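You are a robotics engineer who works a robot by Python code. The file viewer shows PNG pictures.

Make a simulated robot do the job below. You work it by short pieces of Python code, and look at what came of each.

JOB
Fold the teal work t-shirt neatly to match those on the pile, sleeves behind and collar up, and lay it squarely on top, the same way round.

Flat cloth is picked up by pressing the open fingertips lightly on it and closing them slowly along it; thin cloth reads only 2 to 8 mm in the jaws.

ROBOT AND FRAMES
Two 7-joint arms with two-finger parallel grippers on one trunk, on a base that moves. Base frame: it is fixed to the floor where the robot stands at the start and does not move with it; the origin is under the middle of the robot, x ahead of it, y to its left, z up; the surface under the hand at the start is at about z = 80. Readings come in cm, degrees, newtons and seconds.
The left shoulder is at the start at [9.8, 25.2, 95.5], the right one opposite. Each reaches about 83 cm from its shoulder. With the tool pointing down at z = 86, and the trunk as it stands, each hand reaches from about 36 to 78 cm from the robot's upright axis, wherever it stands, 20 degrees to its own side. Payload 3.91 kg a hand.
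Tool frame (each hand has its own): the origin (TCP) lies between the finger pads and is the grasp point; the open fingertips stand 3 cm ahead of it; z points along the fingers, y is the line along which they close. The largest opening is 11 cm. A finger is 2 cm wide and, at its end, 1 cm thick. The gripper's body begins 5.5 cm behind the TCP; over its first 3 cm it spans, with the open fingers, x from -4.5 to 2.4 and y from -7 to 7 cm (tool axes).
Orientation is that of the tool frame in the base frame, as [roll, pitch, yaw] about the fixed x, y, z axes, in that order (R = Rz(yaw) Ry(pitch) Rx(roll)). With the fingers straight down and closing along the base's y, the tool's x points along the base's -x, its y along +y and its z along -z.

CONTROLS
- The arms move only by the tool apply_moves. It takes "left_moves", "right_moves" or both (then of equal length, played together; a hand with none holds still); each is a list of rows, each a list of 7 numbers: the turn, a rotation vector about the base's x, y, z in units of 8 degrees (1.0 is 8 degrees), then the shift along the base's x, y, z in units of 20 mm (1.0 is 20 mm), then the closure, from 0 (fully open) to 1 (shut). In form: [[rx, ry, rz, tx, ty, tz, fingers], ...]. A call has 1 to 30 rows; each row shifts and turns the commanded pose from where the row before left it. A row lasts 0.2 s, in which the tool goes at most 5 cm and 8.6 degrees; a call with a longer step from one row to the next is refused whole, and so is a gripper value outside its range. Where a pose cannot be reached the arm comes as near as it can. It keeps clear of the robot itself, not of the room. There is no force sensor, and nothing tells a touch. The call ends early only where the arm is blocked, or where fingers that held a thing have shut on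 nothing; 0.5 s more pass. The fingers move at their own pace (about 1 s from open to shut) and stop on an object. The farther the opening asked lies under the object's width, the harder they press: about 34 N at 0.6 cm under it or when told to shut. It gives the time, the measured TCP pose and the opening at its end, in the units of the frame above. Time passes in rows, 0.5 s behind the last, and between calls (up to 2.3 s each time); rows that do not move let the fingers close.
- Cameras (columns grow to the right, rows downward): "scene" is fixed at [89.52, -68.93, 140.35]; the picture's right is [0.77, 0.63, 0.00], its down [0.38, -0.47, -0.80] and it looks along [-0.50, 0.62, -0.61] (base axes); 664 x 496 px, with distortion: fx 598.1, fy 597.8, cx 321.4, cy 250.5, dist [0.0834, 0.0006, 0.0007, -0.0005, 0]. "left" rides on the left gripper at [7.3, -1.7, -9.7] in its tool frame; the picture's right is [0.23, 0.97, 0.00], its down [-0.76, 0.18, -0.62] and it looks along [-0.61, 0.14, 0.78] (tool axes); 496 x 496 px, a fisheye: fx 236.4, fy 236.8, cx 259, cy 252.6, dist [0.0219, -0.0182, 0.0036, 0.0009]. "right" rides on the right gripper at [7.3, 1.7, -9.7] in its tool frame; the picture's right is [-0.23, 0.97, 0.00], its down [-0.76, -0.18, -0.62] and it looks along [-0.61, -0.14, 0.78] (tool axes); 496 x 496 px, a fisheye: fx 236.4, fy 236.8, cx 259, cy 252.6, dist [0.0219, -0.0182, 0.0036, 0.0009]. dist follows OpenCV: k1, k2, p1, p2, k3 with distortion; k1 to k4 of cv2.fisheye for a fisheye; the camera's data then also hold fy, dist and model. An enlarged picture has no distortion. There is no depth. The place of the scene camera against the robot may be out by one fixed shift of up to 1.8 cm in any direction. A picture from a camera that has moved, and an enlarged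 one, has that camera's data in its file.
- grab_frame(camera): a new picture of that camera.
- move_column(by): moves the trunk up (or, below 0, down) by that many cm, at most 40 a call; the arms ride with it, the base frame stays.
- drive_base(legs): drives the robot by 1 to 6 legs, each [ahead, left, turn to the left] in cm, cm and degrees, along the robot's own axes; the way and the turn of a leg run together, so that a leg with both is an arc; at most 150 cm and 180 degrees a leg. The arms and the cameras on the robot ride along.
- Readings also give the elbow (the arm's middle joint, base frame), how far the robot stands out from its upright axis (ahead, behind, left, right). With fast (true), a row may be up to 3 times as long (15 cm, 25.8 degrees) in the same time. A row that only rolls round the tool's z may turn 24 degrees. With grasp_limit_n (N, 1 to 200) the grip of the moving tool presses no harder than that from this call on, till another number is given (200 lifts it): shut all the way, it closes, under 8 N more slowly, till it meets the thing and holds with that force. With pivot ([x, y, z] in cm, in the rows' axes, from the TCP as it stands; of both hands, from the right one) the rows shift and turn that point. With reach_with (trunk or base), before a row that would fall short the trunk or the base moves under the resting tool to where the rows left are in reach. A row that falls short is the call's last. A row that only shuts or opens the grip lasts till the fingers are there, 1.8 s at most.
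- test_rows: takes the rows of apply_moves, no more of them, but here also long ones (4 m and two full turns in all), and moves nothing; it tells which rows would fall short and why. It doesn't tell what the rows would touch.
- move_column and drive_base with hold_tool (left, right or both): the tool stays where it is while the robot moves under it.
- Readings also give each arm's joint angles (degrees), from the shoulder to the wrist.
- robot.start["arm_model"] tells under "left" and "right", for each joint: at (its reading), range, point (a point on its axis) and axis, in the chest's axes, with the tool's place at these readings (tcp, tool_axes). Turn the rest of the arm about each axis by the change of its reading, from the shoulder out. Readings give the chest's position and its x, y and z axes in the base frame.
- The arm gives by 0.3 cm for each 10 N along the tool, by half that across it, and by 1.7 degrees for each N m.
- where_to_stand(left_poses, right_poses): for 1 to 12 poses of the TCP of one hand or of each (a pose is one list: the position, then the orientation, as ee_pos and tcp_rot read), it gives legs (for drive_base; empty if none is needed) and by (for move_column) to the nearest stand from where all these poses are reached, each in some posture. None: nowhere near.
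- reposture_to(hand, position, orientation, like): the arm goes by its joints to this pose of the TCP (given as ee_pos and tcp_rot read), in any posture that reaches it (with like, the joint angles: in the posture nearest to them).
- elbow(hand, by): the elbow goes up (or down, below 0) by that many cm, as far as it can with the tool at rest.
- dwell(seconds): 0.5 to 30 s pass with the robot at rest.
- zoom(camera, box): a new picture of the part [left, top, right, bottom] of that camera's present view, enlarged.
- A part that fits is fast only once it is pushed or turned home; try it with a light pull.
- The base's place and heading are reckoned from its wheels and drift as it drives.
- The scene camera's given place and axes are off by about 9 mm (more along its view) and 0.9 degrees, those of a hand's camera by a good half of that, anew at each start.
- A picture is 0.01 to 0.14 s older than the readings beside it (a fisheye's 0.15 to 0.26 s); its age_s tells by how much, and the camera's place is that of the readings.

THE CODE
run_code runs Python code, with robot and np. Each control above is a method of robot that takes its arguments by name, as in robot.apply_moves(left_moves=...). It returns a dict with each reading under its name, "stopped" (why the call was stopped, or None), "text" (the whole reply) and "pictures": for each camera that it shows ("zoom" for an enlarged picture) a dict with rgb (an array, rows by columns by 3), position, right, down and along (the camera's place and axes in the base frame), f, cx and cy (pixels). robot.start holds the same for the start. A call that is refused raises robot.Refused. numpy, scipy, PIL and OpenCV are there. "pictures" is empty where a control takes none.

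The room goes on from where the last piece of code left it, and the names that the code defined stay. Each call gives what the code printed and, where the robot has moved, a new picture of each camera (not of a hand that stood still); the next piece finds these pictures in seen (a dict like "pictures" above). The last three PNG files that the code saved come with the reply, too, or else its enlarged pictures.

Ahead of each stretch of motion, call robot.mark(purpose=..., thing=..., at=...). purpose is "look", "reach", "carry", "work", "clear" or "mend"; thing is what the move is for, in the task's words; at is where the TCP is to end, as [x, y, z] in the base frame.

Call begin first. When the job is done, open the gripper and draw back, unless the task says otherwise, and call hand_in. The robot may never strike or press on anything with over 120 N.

Request:
begin()

```text
The code runs in /workdir/runs/start0.
time: 0.0
left_ee_pos: [49.48, 4.44, 112.47]
left_tcp_rot: [179.9, 0.0, 179.6]
left_opening: 10.99
left_joint angles: [167.5, 9.3, -84.8, 64.1, 122.6, -115.4, 63.7]
left_elbow: [35.39, 27.69, 116.89]
right_ee_pos: [35.19, -35.26, 109.72]
right_tcp_rot: [180.0, 0.1, 179.5]
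right_opening: 10.99
right_joint angles: [47.9, 135.1, 23.0, 106.9, 144.0, -101.8, 29.2]
right_elbow: [8.4, -47.91, 120.0]
trunk travel left (down, up): [-21.4, 30.0]
robot x, y, heading: [-0.48, 0.22, -0.3]
stands out: [55.0, 32.0, 35.0, 56.0]
chest position: [8.18, 0.01, 96.77]
chest axes: [[0.7863, 0.0, -0.6179], [0.0, 1.0, 0.0], [0.6179, 0.0, 0.7863]]
at 0 s; pictures: scene, right, left
```

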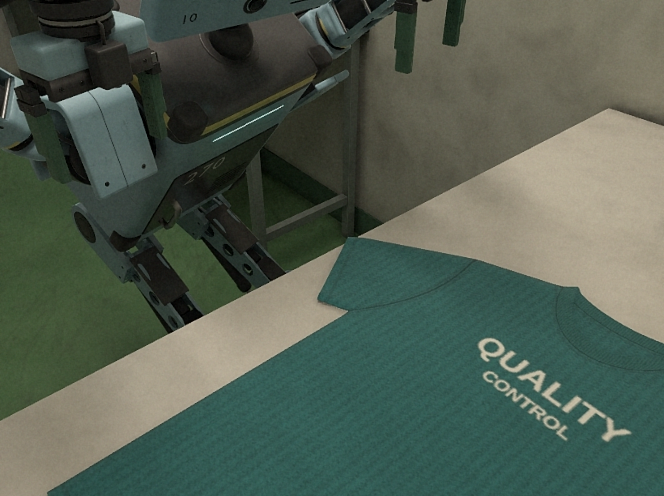

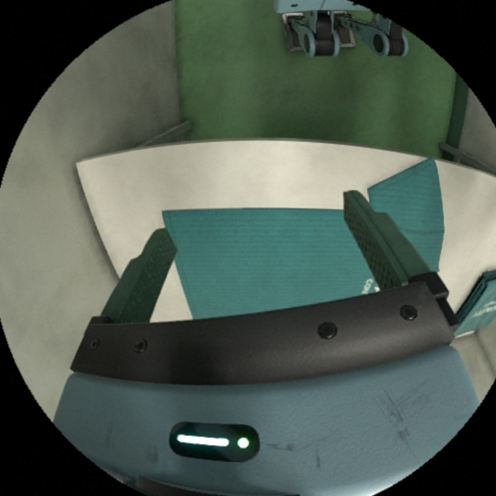

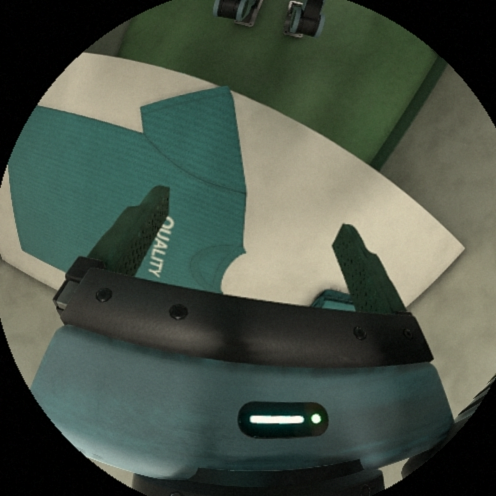

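```python
import numpy as np, cv2, json
from PIL import Image
s=robot.start
print(s.keys())
for k,v in s.items():
    if k not in('pictures','text'): print(k,v)
for c,p in s['pictures'].items():
    print(c,{k:v for k,v in p.items() if k!='rgb'})
    Image.fromarray(p['rgb']).resize((p['rgb'].shape[1]*2,p['rgb'].shape[0]*2),Image.LANCZOS).save(f'{c}0.png')
```

```text
dict_keys(['stopped', 'text', 'time', 'left_ee_pos', 'left_tcp_rot', 'left_opening', 'left_joint angles', 'left_elbow', 'right_ee_pos', 'right_tcp_rot', 'right_opening', 'right_joint angles', 'right_elbow', 'trunk travel left (down, up)', 'robot x, y, heading', 'stands out', 'chest position', 'chest axes', 'pictures', 'arm_model'])
stopped None
time 0.0
left_ee_pos [49.48, 4.44, 112.47]
left_tcp_rot [179.9, 0.0, 179.6]
left_opening 10.99
left_joint angles [167.5, 9.3, -84.8, 64.1, 122.6, -115.4, 63.7]
left_elbow [35.39, 27.69, 116.89]
right_ee_pos [35.19, -35.26, 109.72]
right_tcp_rot [180.0, 0.1, 179.5]
right_opening 10.99
right_joint angles [47.9, 135.1, 23.0, 106.9, 144.0, -101.8, 29.2]
right_elbow [8.4, -47.91, 120.0]
trunk travel left (down, up) [-21.4, 30.0]
robot x, y, heading [-0.48, 0.22, -0.3]
stands out [55.0, 32.0, 35.0, 56.0]
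chest position [8.18, 0.01, 96.77]
chest axes [[0.7863, 0.0, -0.6179], [0.0, 1.0, 0.0], [0.6179, 0.0, 0.7863]]
arm_model {'left': {'at': [167.48, 9.35, -84.82, 64.07, 122.56, -115.42, 63.69], 'range': [[-66.0, 170.0], [-23.0, 147.0], [-147.0, 147.0], [2.0, 144.0], [-164.0, 164.0], [-115.0, 115.0], [-172.0, 172.0]], 'point': [[2.0, 18.2, 0.0], [2.0, 25.2, 0.0], [4.14, 26.82, 9.62], [8.96, 27.66, 32.59], [10.06, 21.4, 40.67], [11.02, 4.42, 52.8], [14.42, 4.43, 48.48]], 'axis': [[0.0, -1.0, 0.0], [-0.9762, 0.0, 0.2168], [-0.2139, -0.1624, -0.9632], [0.9754, -0.089, -0.2016], [-0.0459, 0.8127, -0.5809], [-0.7067, -0.4374, -0.5562], [-0.618, -0.0012, 0.7862]], 'slides': [False, False, False, False, False, False, False], 'tcp': [22.76, 4.44, 37.86], 'tool_axes': [[-0.7862, 0.0065, -0.618], [0.0044, 1.0, 0.0049], [0.618, 0.0012, -0.7862]]}, 'right': {'at': [47.89, 135.05, 22.96, 106.85, 143.96, -101.81, 29.19], 'range': [[-66.0, 170.0], [-23.0, 147.0], [-147.0, 147.0], [2.0, 144.0], [-164.0, 164.0], [-115.0, 115.0], [-172.0, 172.0]], 'point': [[2.0, -18.2, 0.0], [2.0, -25.2, 0.0], [-3.24, -32.25, 4.74], [-14.23, -47.88, 18.4], [-10.0, -45.06, 27.33], [1.43, -35.26, 41.8], [4.84, -35.26, 37.49]], 'axis': [[0.0, -1.0, 0.0], [-0.6705, 0.0, -0.7419], [-0.5251, -0.7065, 0.4746], [-0.7442, 0.6517, 0.1468], [0.5474, 0.469, 0.6931], [0.3765, -0.8777, 0.2966], [0.6195, 0.0005, -0.785]], 'slides': [False, False, False, False, False, False, False], 'tcp': [13.2, -35.25, 26.89], 'tool_axes': [[-0.785, 0.0096, -0.6195], [0.0072, 1.0, 0.0063], [0.6195, 0.0005, -0.785]]}}
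scene {'position': array([ 89.52, -68.93, 140.35]), 'right': array([0.7735, 0.6338, 0.    ]), 'down': array([ 0.384 , -0.4686, -0.7956]), 'along': array([-0.5043,  0.6154, -0.6058]), 'f': 598.1, 'cx': 321.4, 'cy': 250.5, 'fy': 597.8, 'dist': array([ 0.0834,  0.0006,  0.0007, -0.0005,  0.    ]), 'model': 'radial', 'age_s': 0.128}
right {'position': array([ 27.78, -33.48, 119.44]), 'right': array([0.2361, 0.9717, 0.0013]), 'down': array([ 0.7585, -0.1851,  0.6249]), 'along': array([ 0.6074, -0.1465, -0.7807]), 'f': 236.4, 'cx': 259.0, 'cy': 252.6, 'fy': 236.8, 'dist': array([ 0.0219, -0.0182,  0.0036,  0.0009]), 'model': 'fisheye', 'age_s': 0.194}
left {'position': array([ 42.18,   2.88, 122.16]), 'right': array([-0.2211,  0.9752,  0.0014]), 'down': array([0.7625, 0.172 , 0.6237]), 'along': array([ 0.608 ,  0.139 , -0.7816]), 'f': 236.4, 'cx': 259.0, 'cy': 252.6, 'fy': 236.8, 'dist': array([ 0.0219, -0.0182,  0.0036,  0.0009]), 'model': 'fisheye', 'age_s': 0.206}
at 0 s; pictures: scene0.png, right0.png, left0.png
```

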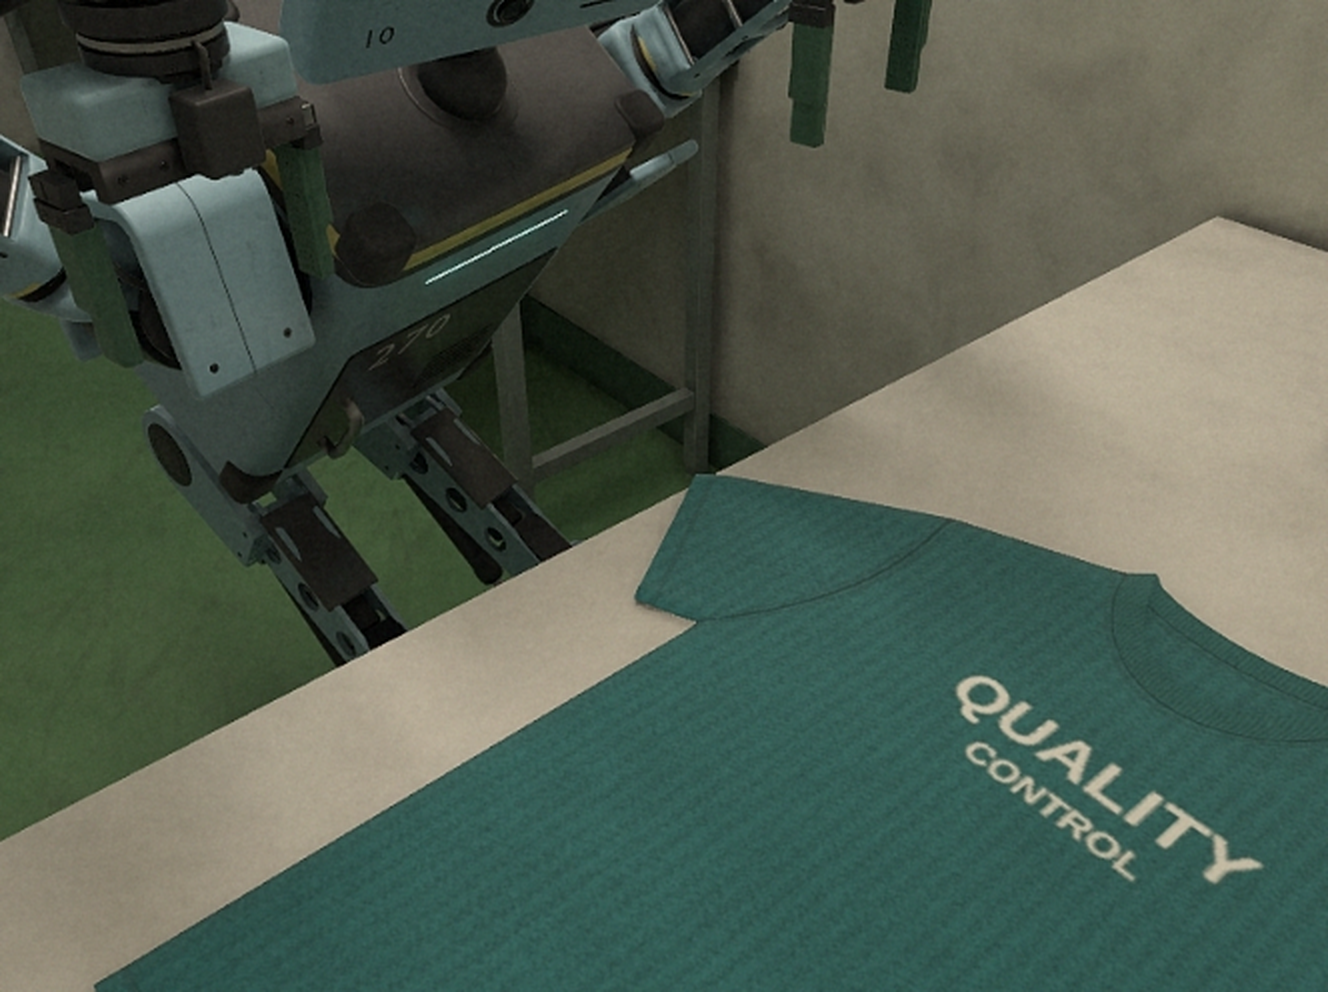

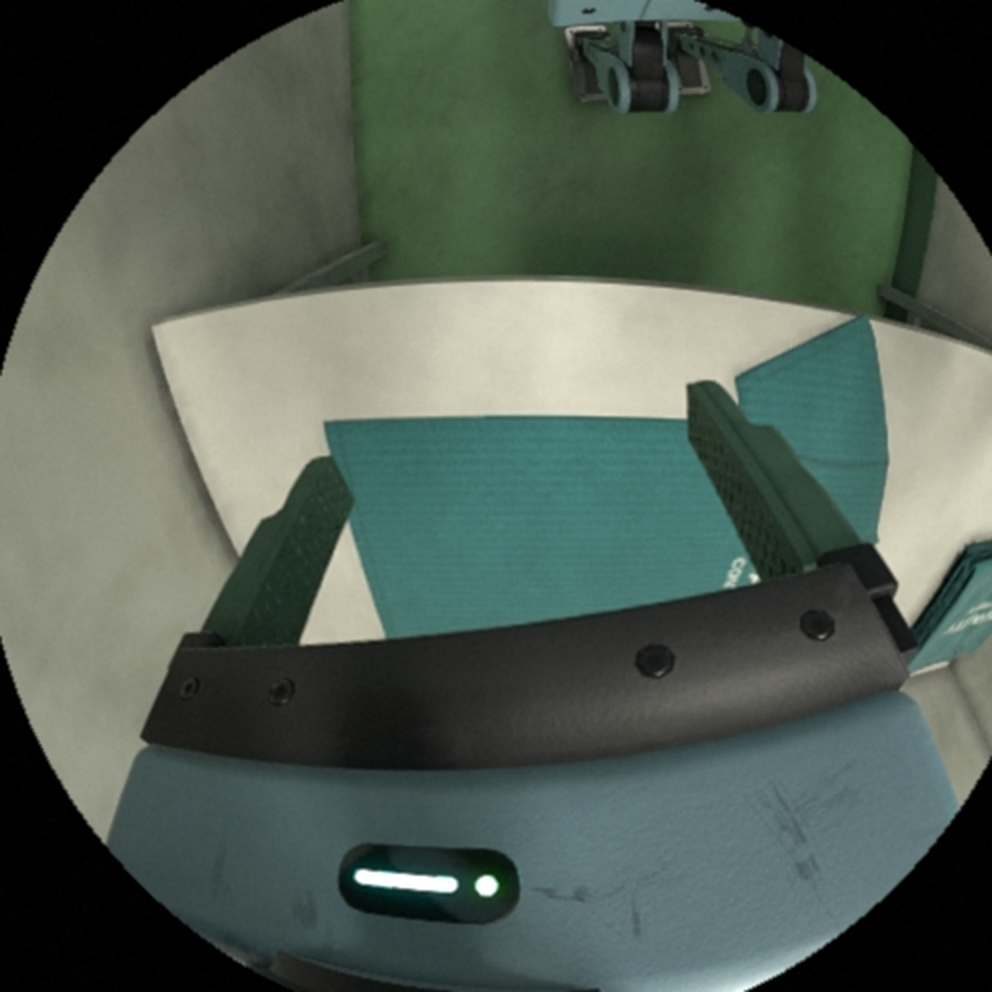

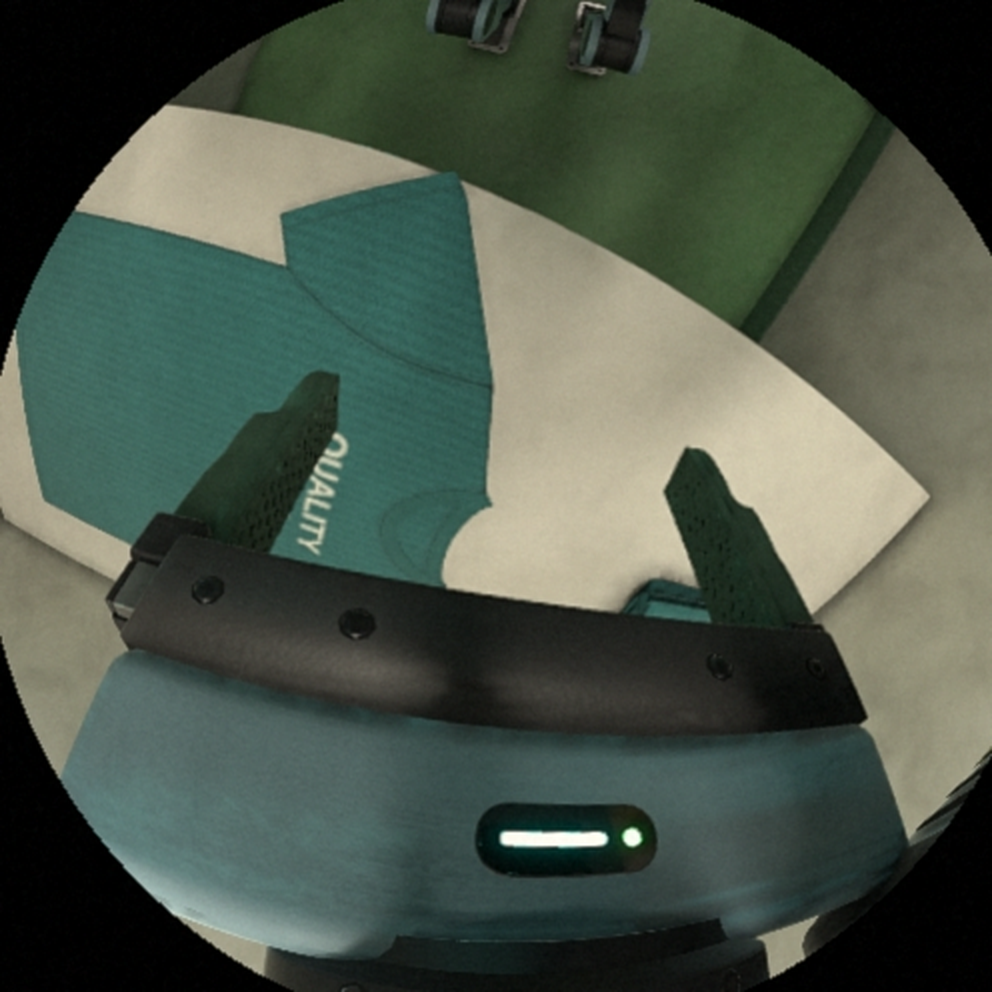

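```python
def project(p,P):
    P=np.asarray(P,float); d=P-p['position']
    x=d@p['right']; y=d@p['down']; z=d@p['along']
    fx=p['f']; fy=p.get('fy',fx); m=p.get('model',None); k=p.get('dist',None)
    if m=='fisheye':
        r=np.hypot(x,y); th=np.arctan2(r,z)
        td=th*(1+k[0]*th**2+k[1]*th**4+k[2]*th**6+k[3]*th**8)
        sc=td/np.maximum(r,1e-9); u=x*sc; v=y*sc; ok=th<1.35
    else:
        zz=np.maximum(z,1e-6); a=x/zz;b=y/zz; ok=z>0
        if k is not None and m is not None and len(k)==5:
            r2=a*a+b*b; g=1+k[0]*r2+k[1]*r2**2+k[4]*r2**3
            u=a*g+2*k[2]*a*b+k[3]*(r2+2*a*a); v=b*g+k[2]*(r2+2*b*b)+2*k[3]*a*b
        else: u,v=a,b
    return np.stack([p['cx']+fx*u,p['cy']+fy*v],-1),ok
def ray(p,uv):
    uv=np.array(uv,float).reshape(-1,1,2)
    K=np.array([[p['f'],0,p['cx']],[0,p.get('fy',p['f']),p['cy']],[0,0,1]])
    m=p.get('model',None)
    if m=='fisheye':
        a=(uv[:,0]-[p['cx'],p['cy']])/[K[0,0],K[1,1]]; td=np.linalg.norm(a,axis=1); th=td.copy();k=p['dist']
        for _ in range(30): th=td/(1+k[0]*th**2+k[1]*th**4+k[2]*th**6+k[3]*th**8)
        d=np.c_[a/np.maximum(td,1e-9)[:,None]*np.sin(th)[:,None],np.cos(th)]
    elif m is not None and p.get('dist') is not None and len(p['dist'])==5:
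        a=cv2.undistortPoints(uv,K,np.array(p['dist']))[:,0]; d=np.c_[a,np.ones(len(a))]
    else:
        a=(uv[:,0]-[p['cx'],p['cy']])/[K[0,0],K[1,1]]; d=np.c_[a,np.ones(len(a))]
    D=d@np.array([p['right'],p['down'],p['along']]); return D/np.linalg.norm(D,axis=1)[:,None]
def onz(p,uv,z=80):
    D=ray(p,uv); t=(z-p['position'][2])/D[:,2]; return p['position']+D*t[:,None]
def tri(obs):
    A=np.zeros((3,3));b=np.zeros(3)
    for p,uv in obs:
        d=ray(p,uv)[0]; M=np.eye(3)-np.outer(d,d); A+=M; b+=M@p['position']
    X=np.linalg.solve(A,b)
    return X,[float(np.linalg.norm(np.cross(X-p['position'],ray(p,uv)[0]))) for p,uv in obs]
def ortho(p,z=80,xr=(20,130),yr=(-90,80),s=6,grid=10,gain=1.0):
    # picture: up=+x, left=+y
    xs=np.arange(xr[1],xr[0],-1/s); ys=np.arange(yr[1],yr[0],-1/s)
    X,Y=np.meshgrid(xs,ys,indexing='ij'); P=np.stack([X,Y,np.full_like(X,z)],-1)
    uv,ok=project(p,P); uv=uv.astype(np.float32); uv[~ok]=-10
    im=cv2.remap(np.ascontiguousarray(p['rgb']),uv[...,0],uv[...,1],cv2.INTER_CUBIC)
    im=np.clip(im*gain,0,255).astype(np.uint8)
    if grid:
        ov=im.copy()
        for x in range(int(np.ceil(xr[0]/grid)*grid),int(xr[1])+1,grid):
            r=int(round((xr[1]-x)*s)); cv2.line(ov,(0,r),(im.shape[1],r),(255,255,0),1)
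        for y in range(int(np.ceil(yr[0]/grid)*grid),int(yr[1])+1,grid):
            c=int(round((yr[1]-y)*s)); cv2.line(ov,(c,0),(c,im.shape[0]),(255,255,0),1)
        im=cv2.addWeighted(ov,0.3,im,0.7,0)
        for x in range(int(np.ceil(xr[0]/grid)*grid),int(xr[1])+1,grid):
            r=int(round((xr[1]-x)*s)); cv2.putText(im,str(x),(2,r-2),0,0.4,(255,60,60),1)
        for y in range(int(np.ceil(yr[0]/grid)*grid),int(yr[1])+1,grid):
            c=int(round((yr[1]-y)*s)); cv2.putText(im,str(y),(c+2,12),0,0.4,(255,60,60),1)
    return im
def save(im,n): Image.fromarray(im).save(n)
P0=s['pictures']
for c in P0: save(ortho(P0[c],gain=1.2),f'o_{c}.png')
```

```text
at 0 s; pictures: o_scene.png, o_right.png, o_left.png
```

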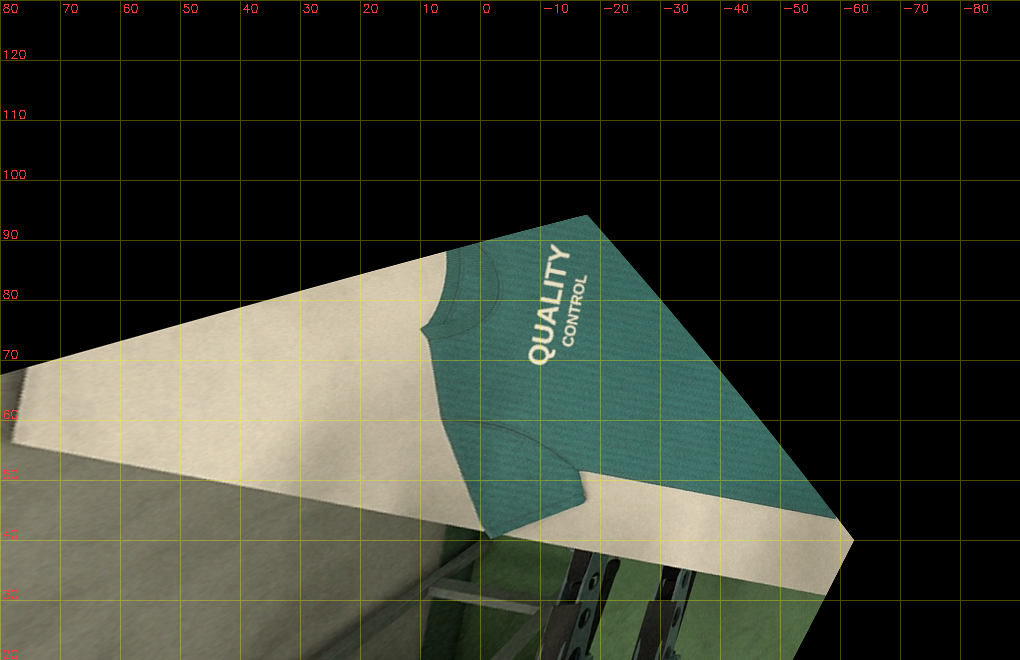

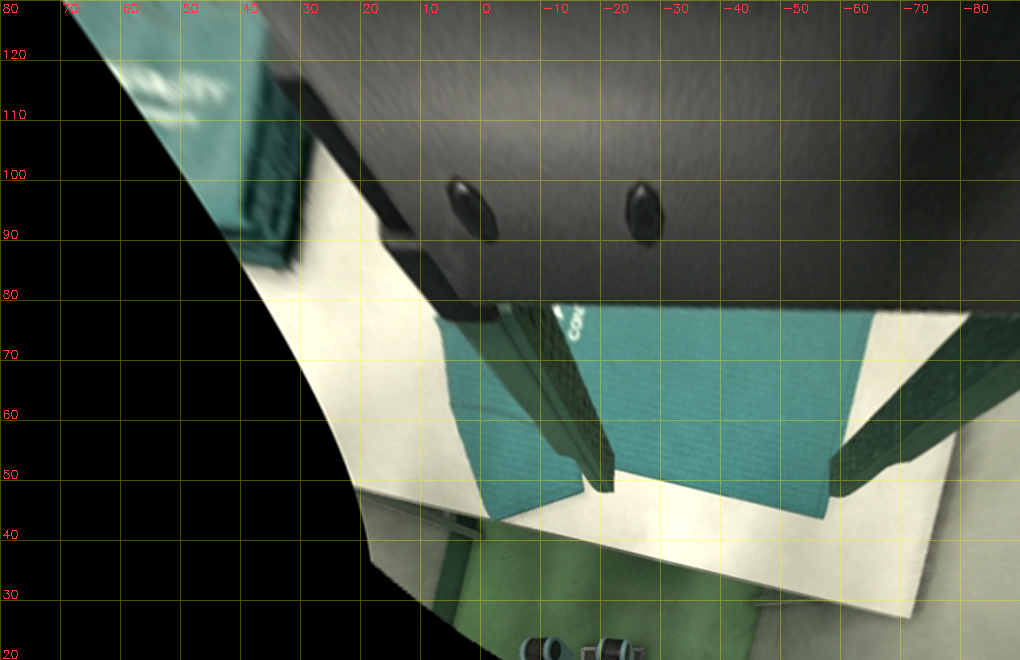

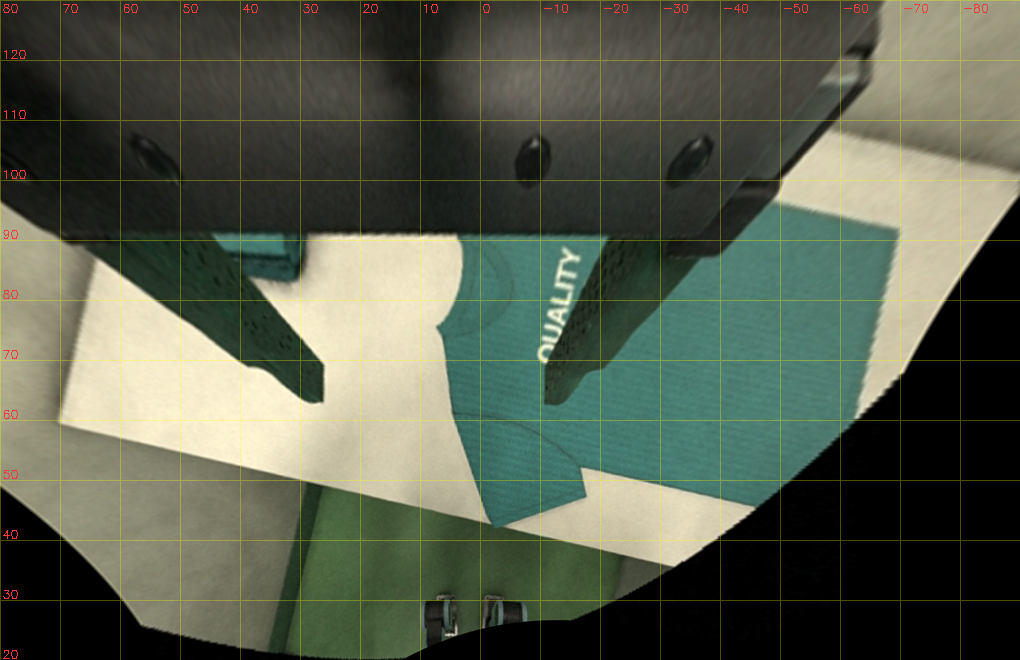

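```python
z1=robot.zoom(camera='scene',box=[530,270,664,390])['pictures']['zoom']
z2=robot.zoom(camera='scene',box=[300,220,410,330])['pictures']['zoom']
z3=robot.zoom(camera='right',box=[410,255,496,345])['pictures']['zoom']
print({k:v for k,v in z3.items() if k!='rgb'},z3['rgb'].shape)
for n,z in (('z1',z1),('z2',z2),('z3',z3)): save(np.clip(z['rgb']*1.5,0,255).astype(np.uint8),n+'.png')
```

```text
{'position': array([ 27.78, -33.48, 119.44]), 'right': array([0.2361, 0.9717, 0.0013]), 'down': array([ 0.7585, -0.1851,  0.6249]), 'along': array([ 0.6074, -0.1465, -0.7807]), 'f': 519.9, 'cx': -383.3, 'cy': 73.8, 'age_s': 0.194} (496, 496, 3)
at 0 s; pictures: z1.png, z2.png, z3.png
```

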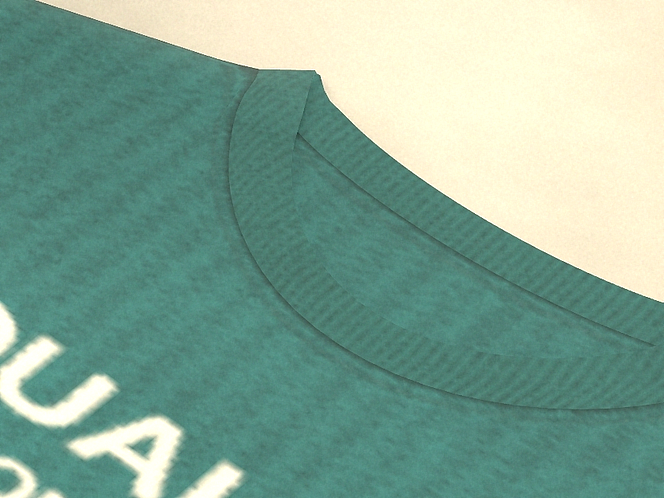

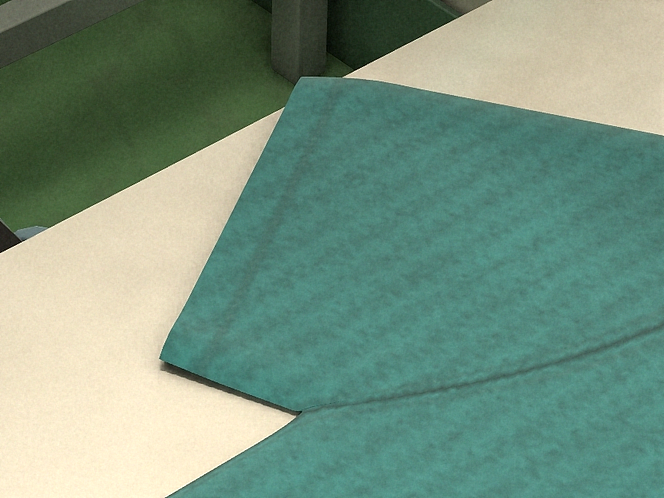

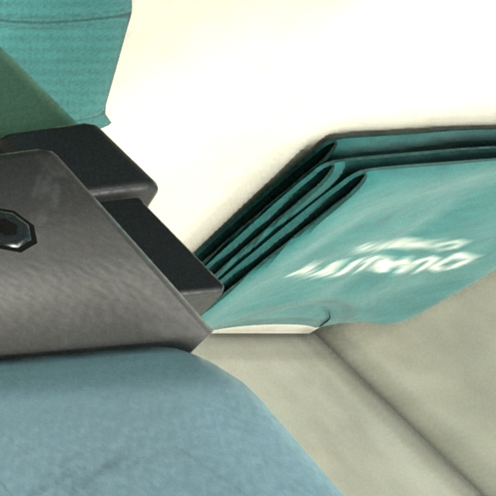

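```python
z4=robot.zoom(camera='right',box=[440,260,496,340])['pictures']['zoom']
z5=robot.zoom(camera='left',box=[295,265,385,330])['pictures']['zoom']
z6=robot.zoom(camera='left',box=[170,220,270,310])['pictures']['zoom']
for n,z in (('z1',z4),('z2',z5),('z3',z6)):
    print(z['rgb'].shape,z['f'],z['cx'],z['cy'])
    save(np.clip(z['rgb']*1.3,0,255).astype(np.uint8),n+'.png')
```

```text
(496, 496, 3) 686.4 -652.8 23.1
(496, 496, 3) 1085.8 -167.1 15.9
(496, 496, 3) 1103.0 443.3 185.1
at 0 s; pictures: z1.png, z2.png, z3.png
```

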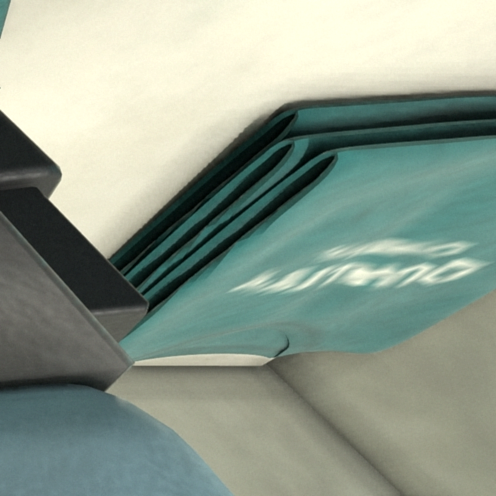

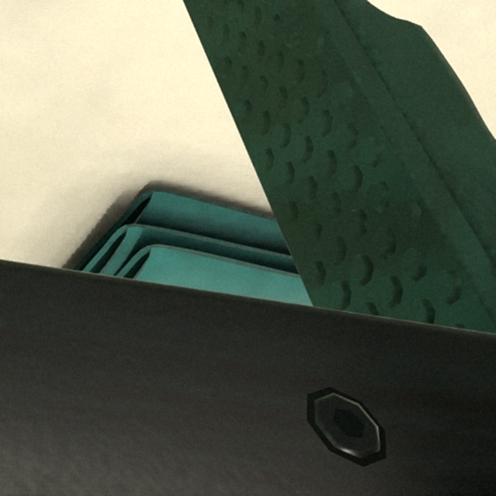

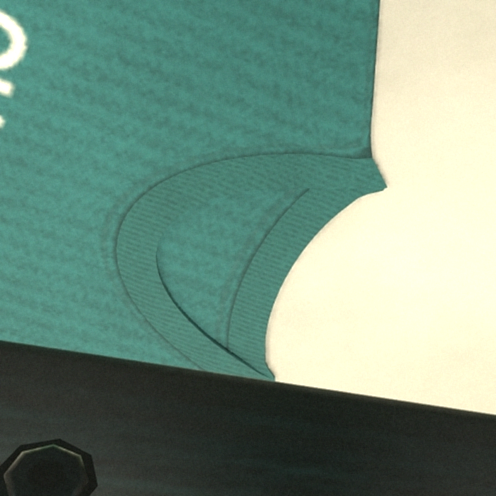

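```python
z7=robot.zoom(camera='scene',box=[20,430,130,496])['pictures']['zoom']
z8=robot.zoom(camera='right',box=[140,190,220,270])['pictures']['zoom']
z9=robot.zoom(camera='right',box=[360,140,450,230])['pictures']['zoom']
for n,z in (('z1',z7),('z2',z8),('z3',z9)):
    print(z['rgb'].shape,z['f'],z['cx'],z['cy'])
    save(np.clip(z['rgb']*1.3,0,255).astype(np.uint8),n+'.png')
```

```text
(498, 664, 3) 3749.8 1837.1 -1050.8
(496, 496, 3) 1255.8 705.4 383.1
(496, 496, 3) 708.3 -322.6 524.7
at 0 s; pictures: z1.png, z2.png, z3.png
```

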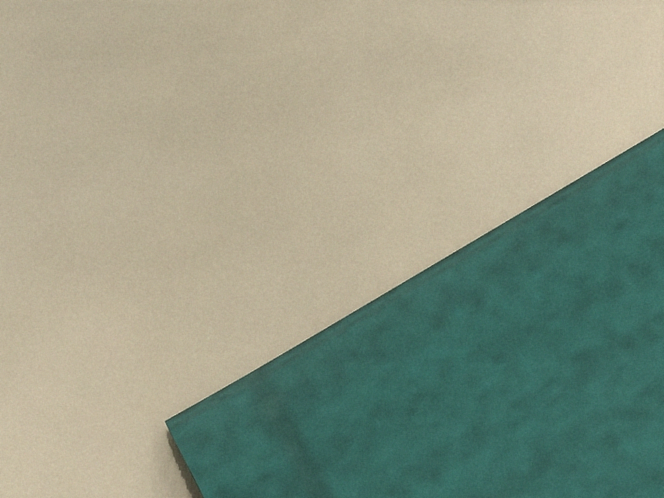

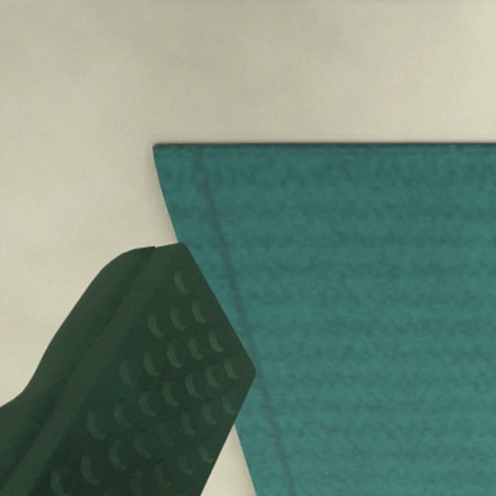

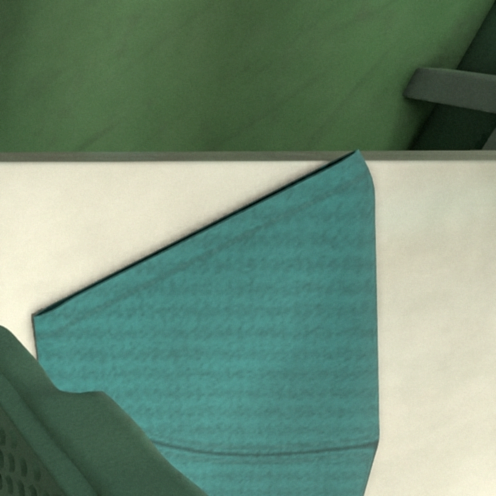

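```python
L0,R0,S0=P0['left'],P0['right'],P0['scene']
pts={'sleeve_low':[(L0,(281/2,214/2)),(R0,(736/2,379/2)),(S0,(636/2,599/2))],
'sleeve_tip':[(L0,(456/2,172/2)),(R0,(865/2,315/2)),(S0,(697/2,475/2))],
'shoulder':[(L0,(493/2,387/2)),(R0,(888/2,463/2)),(S0,(953/2,519/2))],
'neck':[(L0,(492/2,505/2)),(R0,(878/2,541/2)),(S0,(1157/2,575/2))],
'armpit':[(L0,(288/2,267/2)),(S0,(697/2,622/2))],
'hem_near':[(R0,(324/2,422/2)),(S0,(95/2,986/2))],
'tableNL':[(L0,(930/2,496/2)),(S0,(1219/2,216/2))]}
for k,o in pts.items():
    X,e=tri(o); print(k,X.round(1),np.round(e,2), 'hands only', tri(o[:2])[0].round(1), [onz(p,uv)[0,:2].round(1) for p,uv in o])
print('pile top corner',tri([(z5,(148,258)),(z4,(338,153))]))
print('pile bottom corner',tri([(z5,(150,188)),(z4,(296,109))]))
for z in (84,85,86,87):
    print(z,onz(z4,[(338,153),(495,138),(133,358),(270,358),(288,346),(360,352),(495,288),(487,262),(232,290)],z).round(1).tolist())
save(ortho(z4,z=86,xr=(70,130),yr=(10,80),s=12,grid=5,gain=1.3),'a.png')
```

```text
sleeve_low [ 47.4 -17.6  80.8] [0.41 0.56 0.51] hands only [ 47.6 -17.3  80.9] [array([ 47.3, -17.5]), array([ 48.4, -17.1]), array([ 46.6, -17.4])]
sleeve_tip [42.2 -2.8 81.2] [0.67 0.69 0.73] hands only [42.6 -2.4 80.7] [array([42.1, -2.3]), array([43.3, -2. ]), array([40.5, -1.8])]
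shoulder [61.1  4.4 81.4] [0.58 0.71 0.27] hands only [61.5  4.5 80.7] [array([61.3,  4.8]), array([62.8,  5.2]), array([60.3,  6.5])]
neck [75.6  7.3 81.1] [0.68 0.65 0.75] hands only [75.9  7.3 80.4] [array([75.6,  7.5]), array([77.1,  7.8]), array([75.4, 10. ])]
armpit [ 52.1 -16.5  80.2] [0.3 0.3] hands only [ 52.1 -16.5  80.2] [array([ 52.4, -16.4]), array([ 51.7, -16.5])]
hem_near [ 43.7 -58.4  79.1] [0.8 0.8] hands only [ 43.7 -58.4  79.1] [array([ 43.7, -57.1]), array([ 43.7, -59.1])]
tableNL [58.8 66.2 83.8] [1.04 1.04] hands only [58.8 66.2 83.8] [array([59.6, 70.5]), array([56.6, 78.1])]
pile top corner (array([83.53846622, 29.27611227, 85.36627739]), [0.3309585861054676, 0.33095858610547996])
pile bottom corner (array([82.49195012, 29.7023664 , 81.54408   ]), [0.6078224236934203, 0.6078224236934197])
84 [[86.4, 32.0, 84.0], [87.2, 42.6, 84.0], [121.0, 31.9, 84.0], [124.6, 46.5, 84.0], [121.9, 46.8, 84.0], [125.3, 55.1, 84.0], [113.2, 59.3, 84.0], [107.6, 55.1, 84.0], [107.6, 34.9, 84.0]]
85 [[84.7, 30.2, 85.0], [85.5, 40.5, 85.0], [118.4, 30.1, 85.0], [121.9, 44.2, 85.0], [119.2, 44.5, 85.0], [122.6, 52.6, 85.0], [110.8, 56.7, 85.0], [105.3, 52.6, 85.0], [105.3, 33.0, 85.0]]
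86 [[83.0, 28.3, 86.0], [83.8, 38.3, 86.0], [115.7, 28.3, 86.0], [119.1, 42.0, 86.0], [116.6, 42.3, 86.0], [119.8, 50.1, 86.0], [108.4, 54.1, 86.0], [103.1, 50.1, 86.0], [103.1, 31.0, 86.0]]
87 [[81.4, 26.5, 87.0], [82.1, 36.2, 87.0], [113.1, 26.4, 87.0], [116.4, 39.7, 87.0], [113.9, 40.0, 87.0], [117.1, 47.6, 87.0], [106.0, 51.5, 87.0], [100.8, 47.6, 87.0], [100.8, 29.1, 87.0]]
at 0 s; pictures: a.png
```

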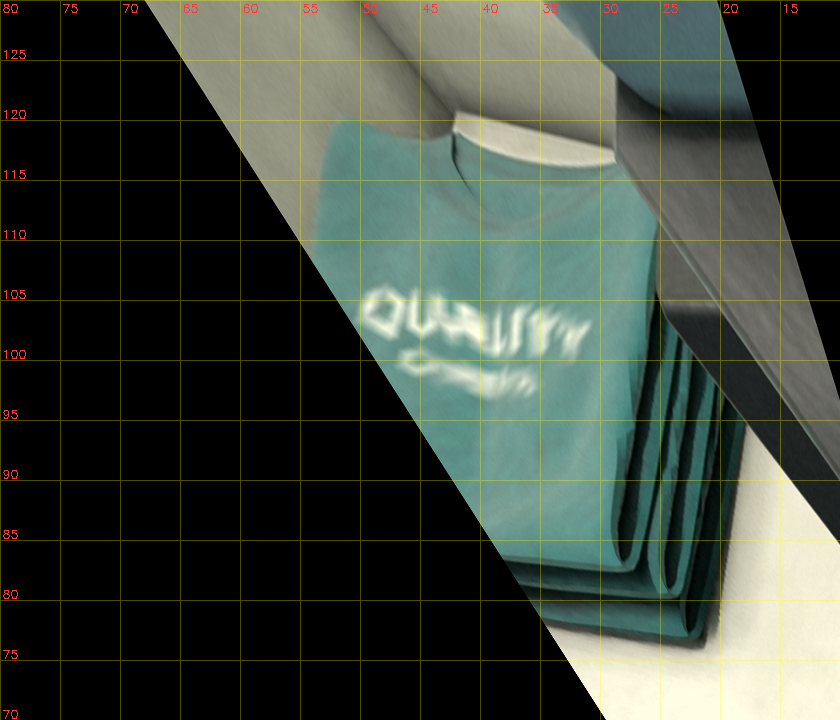

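```python
TH=np.radians(-13.1)
U=np.array([np.cos(TH),np.sin(TH),0]); V=np.array([-np.sin(TH),np.cos(TH),0]); Z=np.array([0,0,1.])
M=np.array([U,V,Z])
def T(P): return np.asarray(P,float)@M.T
def B(q): return np.asarray(q,float)@M
np.set_printoptions(precision=2,suppress=True,linewidth=160)
print('right wall floor',T(onz(R0,[(175,2),(177,65),(179,120)],0)))
print('left wall floor R',T(onz(R0,[(456,76),(447,140)],0)))
print('left wall floor L',T(onz(L0,[(436,57),(371,164)],0)))
print('table edge R',T(onz(R0,[(76,163),(180,142),(280,140),(400,152),(490,177),(118,278)],80)))
print('table edge L',T(onz(L0,[(85,52),(200,79),(300,124),(400,192),(465,248),(409,305),(3,260),(55,290)],80)))
print('rack foot',T(onz(S0,[(349,235),(262,245)],0)))
def ony(p,uv,y=0.2):
    D=ray(p,uv); t=(y-p['position'][1])/D[:,1]; return p['position']+D*t[:,None]
print('torso centre line',ony(S0,[(249,123),(260,106),(232,150),(205,172),(175,212),(228,42),(270,12)]))
print('knees',tri([(L0,(465/2,15/2)),(R0,(648/2,85/2))]),tri([(L0,(620/2,50/2)),(R0,(782/2,90/2))]))
za=robot.zoom(camera='right',box=[0,60,260,320])['pictures']['zoom']
zb=robot.zoom(camera='left',box=[300,0,496,260])['pictures']['zoom']
zc=robot.zoom(camera='right',box=[240,0,440,160])['pictures']['zoom']
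```

```text
right wall floor [[-17.71 -64.33   0.  ]
 [ 17.51 -64.38   0.  ]
 [ 45.99 -65.81   0.  ]]
left wall floor R [[ 4.54 84.83  0.  ]
 [45.65 85.76 -0.  ]]
left wall floor L [[-35.9   82.39   0.  ]
 [ 43.67  83.89  -0.  ]]
table edge R [[ 42.58 -63.45  80.  ]
 [ 42.23 -39.65  80.  ]
 [ 42.68 -22.9   80.  ]
 [ 42.83  -0.41  80.  ]
 [ 43.49  29.38  80.  ]
 [ 74.52 -64.5   80.  ]]
table edge L [[ 41.96 -22.7   80.  ]
 [ 42.06   2.43  80.  ]
 [ 42.22  21.13  80.  ]
 [ 42.62  47.04  80.  ]
 [ 42.05  82.21  80.  ]
 [ 68.95  82.65  80.  ]
 [119.25 -64.54  80.  ]
 [119.56 -33.28  80.  ]]
rack foot [[-44.68  80.57   0.  ]
 [-60.3   49.27   0.  ]]
torso centre line [[ 16.01   0.2   93.05]
 [ 19.12   0.2   97.16]
 [ 10.68   0.2   85.86]
 [  1.61   0.2   77.73]
 [-11.43   0.2   62.26]
 [ 12.57   0.2  106.62]
 [ 22.72   0.2  113.26]]
knees (array([ 15.47, -11.03,  43.89]), [0.029298160316666207, 0.029298160316662224]) (array([15.82, 12.5 , 42.43]), [0.45784470579249864, 0.4578447057924945])
at 0 s; pictures: 011_zoom.png, 012_zoom.png, 013_zoom.png
```

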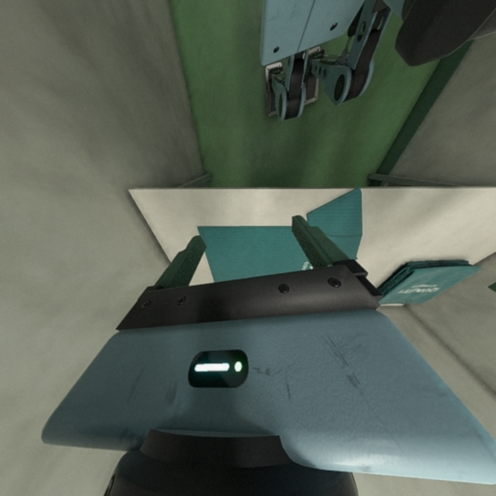

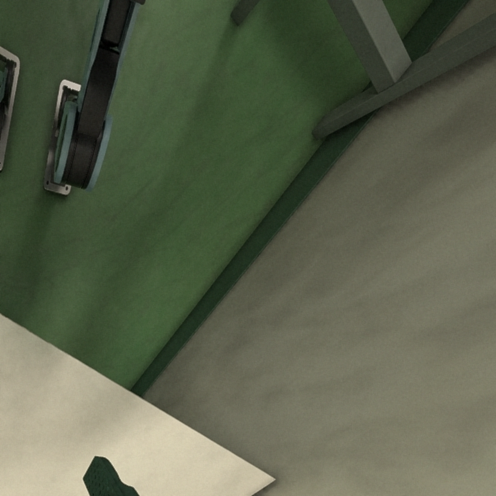

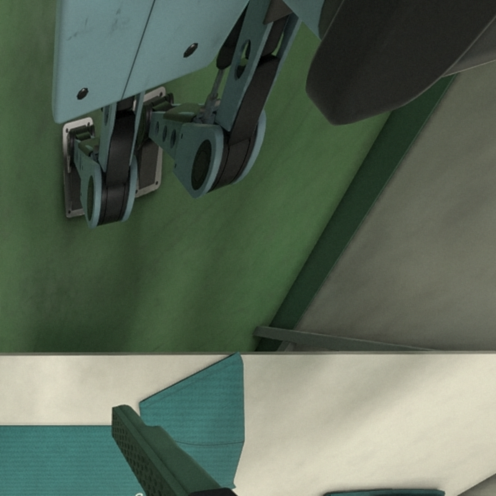

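```python
from scipy.spatial.transform import Rotation as Rot, Slerp
RD=np.diag([-1.,1,-1])
def Rz(a): return Rot.from_euler('z',a,degrees=True).as_matrix()
def Ry(a): return Rot.from_euler('y',a,degrees=True).as_matrix()
def Rx(a): return Rot.from_euler('x',a,degrees=True).as_matrix()
def ori(tilt=0,yaw=0,side=0):
    # table frame; tilt>0: fingers point ahead(+u); side>0: fingers point to +v
    return Rx(side)@Ry(-tilt)@Rz(yaw)@RD
print(ori(30)[:,2],ori(0,0,30)[:,2])
def Rof(r,h): return Rot.from_euler('xyz',r[h+'_tcp_rot'],degrees=True).as_matrix()
def rows_between(p,R,p2,R2,g):
    return list(Rot.from_matrix(R2@R.T).as_rotvec(degrees=True)/8)+list((np.array(p2)-p)/2)+[g]
st=s
def emu(stand,hand,seq,state=None):
    # seq: (tip position in table frame, R in table frame); stand=(u,v,heading in table frame)
    state=state or st
    x,y,hd=state['robot x, y, heading']
    A=Rz(hd)@Rz(-stand[2]); p=np.array(state[hand+'_ee_pos']);R=Rof(state,hand); rows=[]
    for tip,Rt in seq:
        tcp=np.array(tip)-3*Rt[:,2]
        p2=A@(tcp-[stand[0],stand[1],0])+[x,y,0]; R2=A@Rt
        rows.append([float(a) for a in rows_between(p,R,p2,R2,0)]); p,R=p2,R2
    return robot.test_rows(**{hand+'_moves':rows})
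for hand,v in (('left',20),('right',-44)):
    r=emu((26,2,0),hand,[((66,v,90),ori()),((66,v,80),ori()),((76,v,97),ori(15)),((87,v,107),ori(35)),((62,v,82),ori(20)),((75,v,90),ori()),((90,v,80),ori()),((82,v,100),ori(0)),((64,v,106),ori(0)),((90,v,82),ori(-10))])
    print(hand,r['text'])
print(r.keys())
```

```text
[ 0.5   0.   -0.87] [ 0.    0.5  -0.87]
left left hand would fall short: row 5 (row 5: joint 4 at its end (1 is at the shoulder); short by 6.3 cm and 2.0 degrees; another posture of the arm reaches the last pose; with reach_with the robot looks for a place from which the rows are in reach)
right every row is in reach
dict_keys(['stopped', 'text', 'every row is in reach', 'pictures'])
at 0 s; pictures: scene
```

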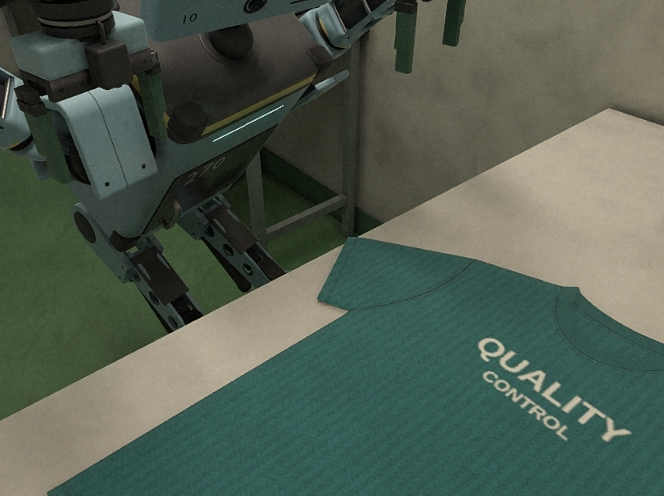

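```python
for u0 in (23,25):
  for hand,v in (('left',20),('right',-44)):
    r=emu((u0,2,0),hand,[((66,v,90),ori()),((66,v,80),ori()),((76,v,97),ori(15)),((87,v,107),ori(35)),((63,v,82),ori(10)),((75,v,90),ori()),((91,v,80),ori()),((83,v,100),ori(0)),((65,v,106),ori(0)),((91,v,82),ori(0))])
    print(u0,hand,r['text'])
for stand in ((30,42,0),(30,42,12),(32,40,15)):
  for hand,v in (('left',74),('right',49)):
    r=emu(stand,hand,[((85,v,120),ori(40)),((111,v,121),ori(85)),((93,v,104),ori(60)),((76,v,89),ori(25))])
    print(stand,hand,r['text'])
```

```text
23 left every row is in reach
23 right every row is in reach
25 left every row is in reach
25 right every row is in reach
(30, 42, 0) left every row is in reach
(30, 42, 0) right right hand would fall short: row 1, 2, 3, 4 (row 1: the arm would meet the robot's body; short by 31.4 cm and 26.0 degrees; another posture of the arm reaches the last pose; with reach_with the robot looks for a place from which the rows are in reach)
(30, 42, 12) left every row is in reach
(30, 42, 12) right right hand would fall short: row 1, 2, 3, 4 (row 1: joint 2 at its end (1 is at the shoulder); short by 16.3 cm and 18.0 degrees; another posture of the arm reaches the last pose; with reach_with the robot looks for a place from which the rows are in reach)
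(32, 40, 15) left every row is in reach
(32, 40, 15) right right hand would fall short: row 1, 2, 3, 4 (row 1: joint 2 at its end (1 is at the shoulder); short by 15.6 cm and 18.0 degrees; another posture of the arm reaches the last pose; with reach_with the robot looks for a place from which the rows are in reach)
at 0 s; pictures: scene
```

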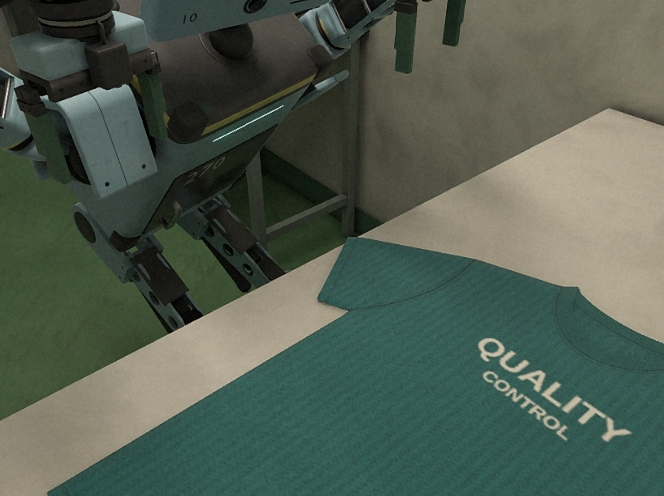

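```python
def short(t): return t[:230]
for stand in ((28,44,10),(26,44,8),(30,44,15)):
  for side in (0,20):
    v=49
    r=emu(stand,'right',[((92,25,112),ori(30)),((100,v,118),ori(55,0,side)),((111,v,121),ori(75,0,side)),((102,v,112),ori(60,0,side)),((93,v,104),ori(45,0,side)),((84,v,96),ori(35,0,side)),((76,v,89),ori(25,0,side))])
    print(stand,side,short(r['text']))
  v=74
  r=emu(stand,'left',[((100,v,118),ori(55)),((111,v,121),ori(80)),((102,v,112),ori(60)),((93,v,104),ori(45)),((84,v,96),ori(35)),((76,v,89),ori(25))])
  print(stand,short(r['text']))
```

```text
(28, 44, 10) 0 right hand would fall short: row 2, 3, 4, 5, 6, 7 (row 2: joint 2 at its end (1 is at the shoulder); short by 18.5 cm and 18.0 degrees; another posture of the arm reaches the last pose; with reach_with the robot looks for a place 
(28, 44, 10) 20 right hand would fall short: row 2, 3, 4, 5, 6, 7 (row 2: joint 2 at its end (1 is at the shoulder); short by 16.2 cm and 20.0 degrees; another posture of the arm reaches the last pose; with reach_with the robot looks for a place 
(28, 44, 10) every row is in reach
(26, 44, 8) 0 right hand would fall short: row 2, 3, 4, 5, 6, 7 (row 2: joint 2 at its end (1 is at the shoulder); short by 22.4 cm and 22.0 degrees; another posture of the arm reaches the last pose; with reach_with the robot looks for a place 
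(26, 44, 8) 20 right hand would fall short: row 2, 3, 4, 5, 6, 7 (row 2: joint 2 at its end (1 is at the shoulder); short by 21.0 cm and 27.0 degrees; another posture of the arm reaches the last pose; with reach_with the robot looks for a place 
(26, 44, 8) every row is in reach
(30, 44, 15) 0 right hand would fall short: row 2, 3, 4, 5, 6, 7 (row 2: joint 2 at its end (1 is at the shoulder); short by 12.3 cm and 12.0 degrees; another posture of the arm reaches the last pose; with reach_with the robot looks for a place 
(30, 44, 15) 20 right hand would fall short: row 2, 3, 4, 5 (row 2: joint 2 at its end (1 is at the shoulder); short by 8.4 cm and 10.0 degrees; another posture of the arm reaches the last pose; with reach_with the robot looks for a place from wh
(30, 44, 15) every row is in reach
at 0 s; pictures: scene
```

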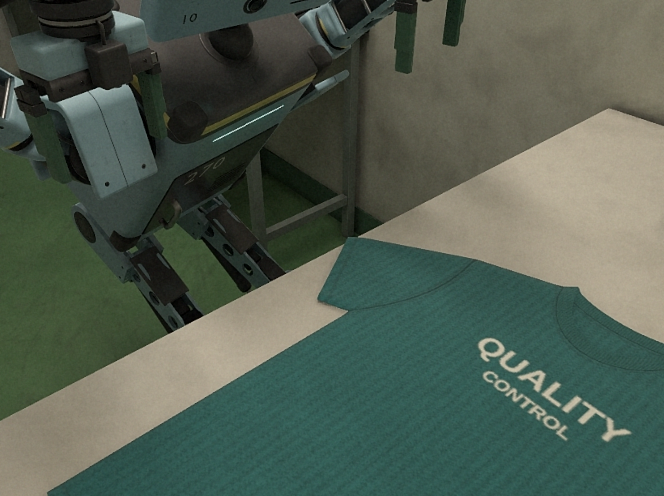

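```python
ok=True
for hand,v in (('left',20),('right',-44)):
    r=emu((24,4,0),hand,[((66,v,90),ori()),((66,v,80),ori()),((78,v,96),ori(20)),((92,v,108),ori(45)),((78,v,95),ori(30)),((63,v,82),ori(15)),((75,v,90),ori()),((91,v,80),ori()),((83,v,100),ori(0)),((65,v,106),ori(0)),((91,v,82),ori(0))])
    print(hand,r['text']); ok&=bool(r['every row is in reach']) and 'fall short' not in r['text']
def leg_to(state,u,v,hd):
    x,y,h=state['robot x, y, heading']; tgt=B([u,v,0]); ph=hd+np.degrees(TH)-h
    d=Rz(-(h+ph/2))@(tgt-[x,y,0]); k=np.sinc(np.radians(ph)/2/np.pi)
    return [float(d[0]/k),float(d[1]/k),float(ph)]
def show(r):
    print('stopped',r['stopped'],'t',r['time'])
    for h in ('left','right'):
        R=M@Rof(r,h); p=T(r[h+'_ee_pos'])
        print(h,'tip',p+3*R[:,2],'z',R[:,2],'y',R[:,1],'open',r[h+'_opening'],'elbow',T(r[h+'_elbow']),r[h+'_joint angles'])
    x,y,h=r['robot x, y, heading']; print('base',T([x,y,0])[:2],round(h-np.degrees(TH),1),'out',r['stands out'],'chest',T(r['chest position']))
leg=leg_to(st,24,4,0); print(leg,ok)
if ok:
    robot.mark(purpose='reach',thing='teal work t-shirt',at=[float(a) for a in B([66,20,83])])
    st=robot.drive_base(legs=[leg]); show(st); print(st['text'][:200])
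```

```text
left every row is in reach
right every row is in reach
[24.850339851412087, 1.1396902469621908, -12.799999999999999] False
at 0 s; pictures: scene
```

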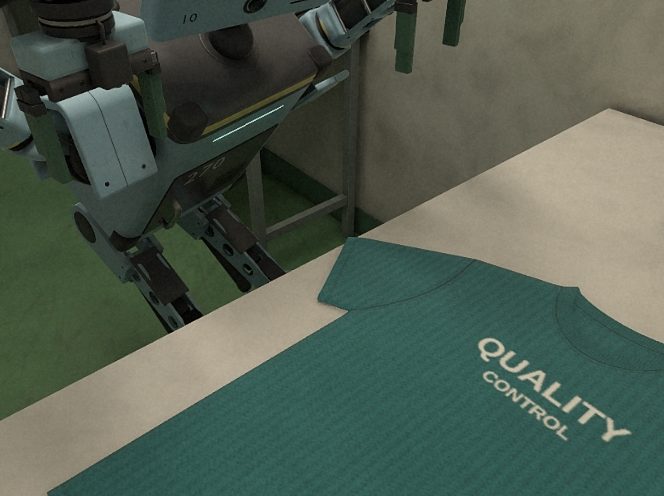

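```python
robot.mark(purpose='reach',thing='teal work t-shirt',at=[float(a) for a in B([66,20,83])])
st=robot.drive_base(legs=[leg]); show(st); print(st['text'][:200]); print(st['pictures'].keys())
```

```text
stopped None t 2.3
left tip [ 73.6    8.94 109.47] z [-0.  0. -1.] y [-0.01  1.    0.  ] open 10.99 elbow [ 59.2   31.94 116.9 ] [167.5, 9.4, -84.8, 64.1, 122.6, -115.4, 63.7]
right tip [ 59.85 -30.95 106.75] z [ 0.  0. -1.] y [-0.  1.  0.] open 10.99 elbow [ 33.23 -43.91 120.02] [47.9, 135.1, 23.0, 106.9, 144.0, -101.8, 29.2]
base [24.31  4.06] 0.7 out [55.0, 32.0, 35.0, 56.0] chest [32.39  3.94 96.77]
time: 2.3
left_ee_pos: [73.71, -7.98, 112.47]
left_tcp_rot: [179.9, 0.0, 167.3]
left_opening: 10.99
left_joint angles: [167.5, 9.4, -84.8, 64.1, 122.6, -115.4, 63.7]
left_elbow: [64.9, 17.69, 116.9]
r
dict_keys([])
at 2 s; pictures: scene, right, left
```

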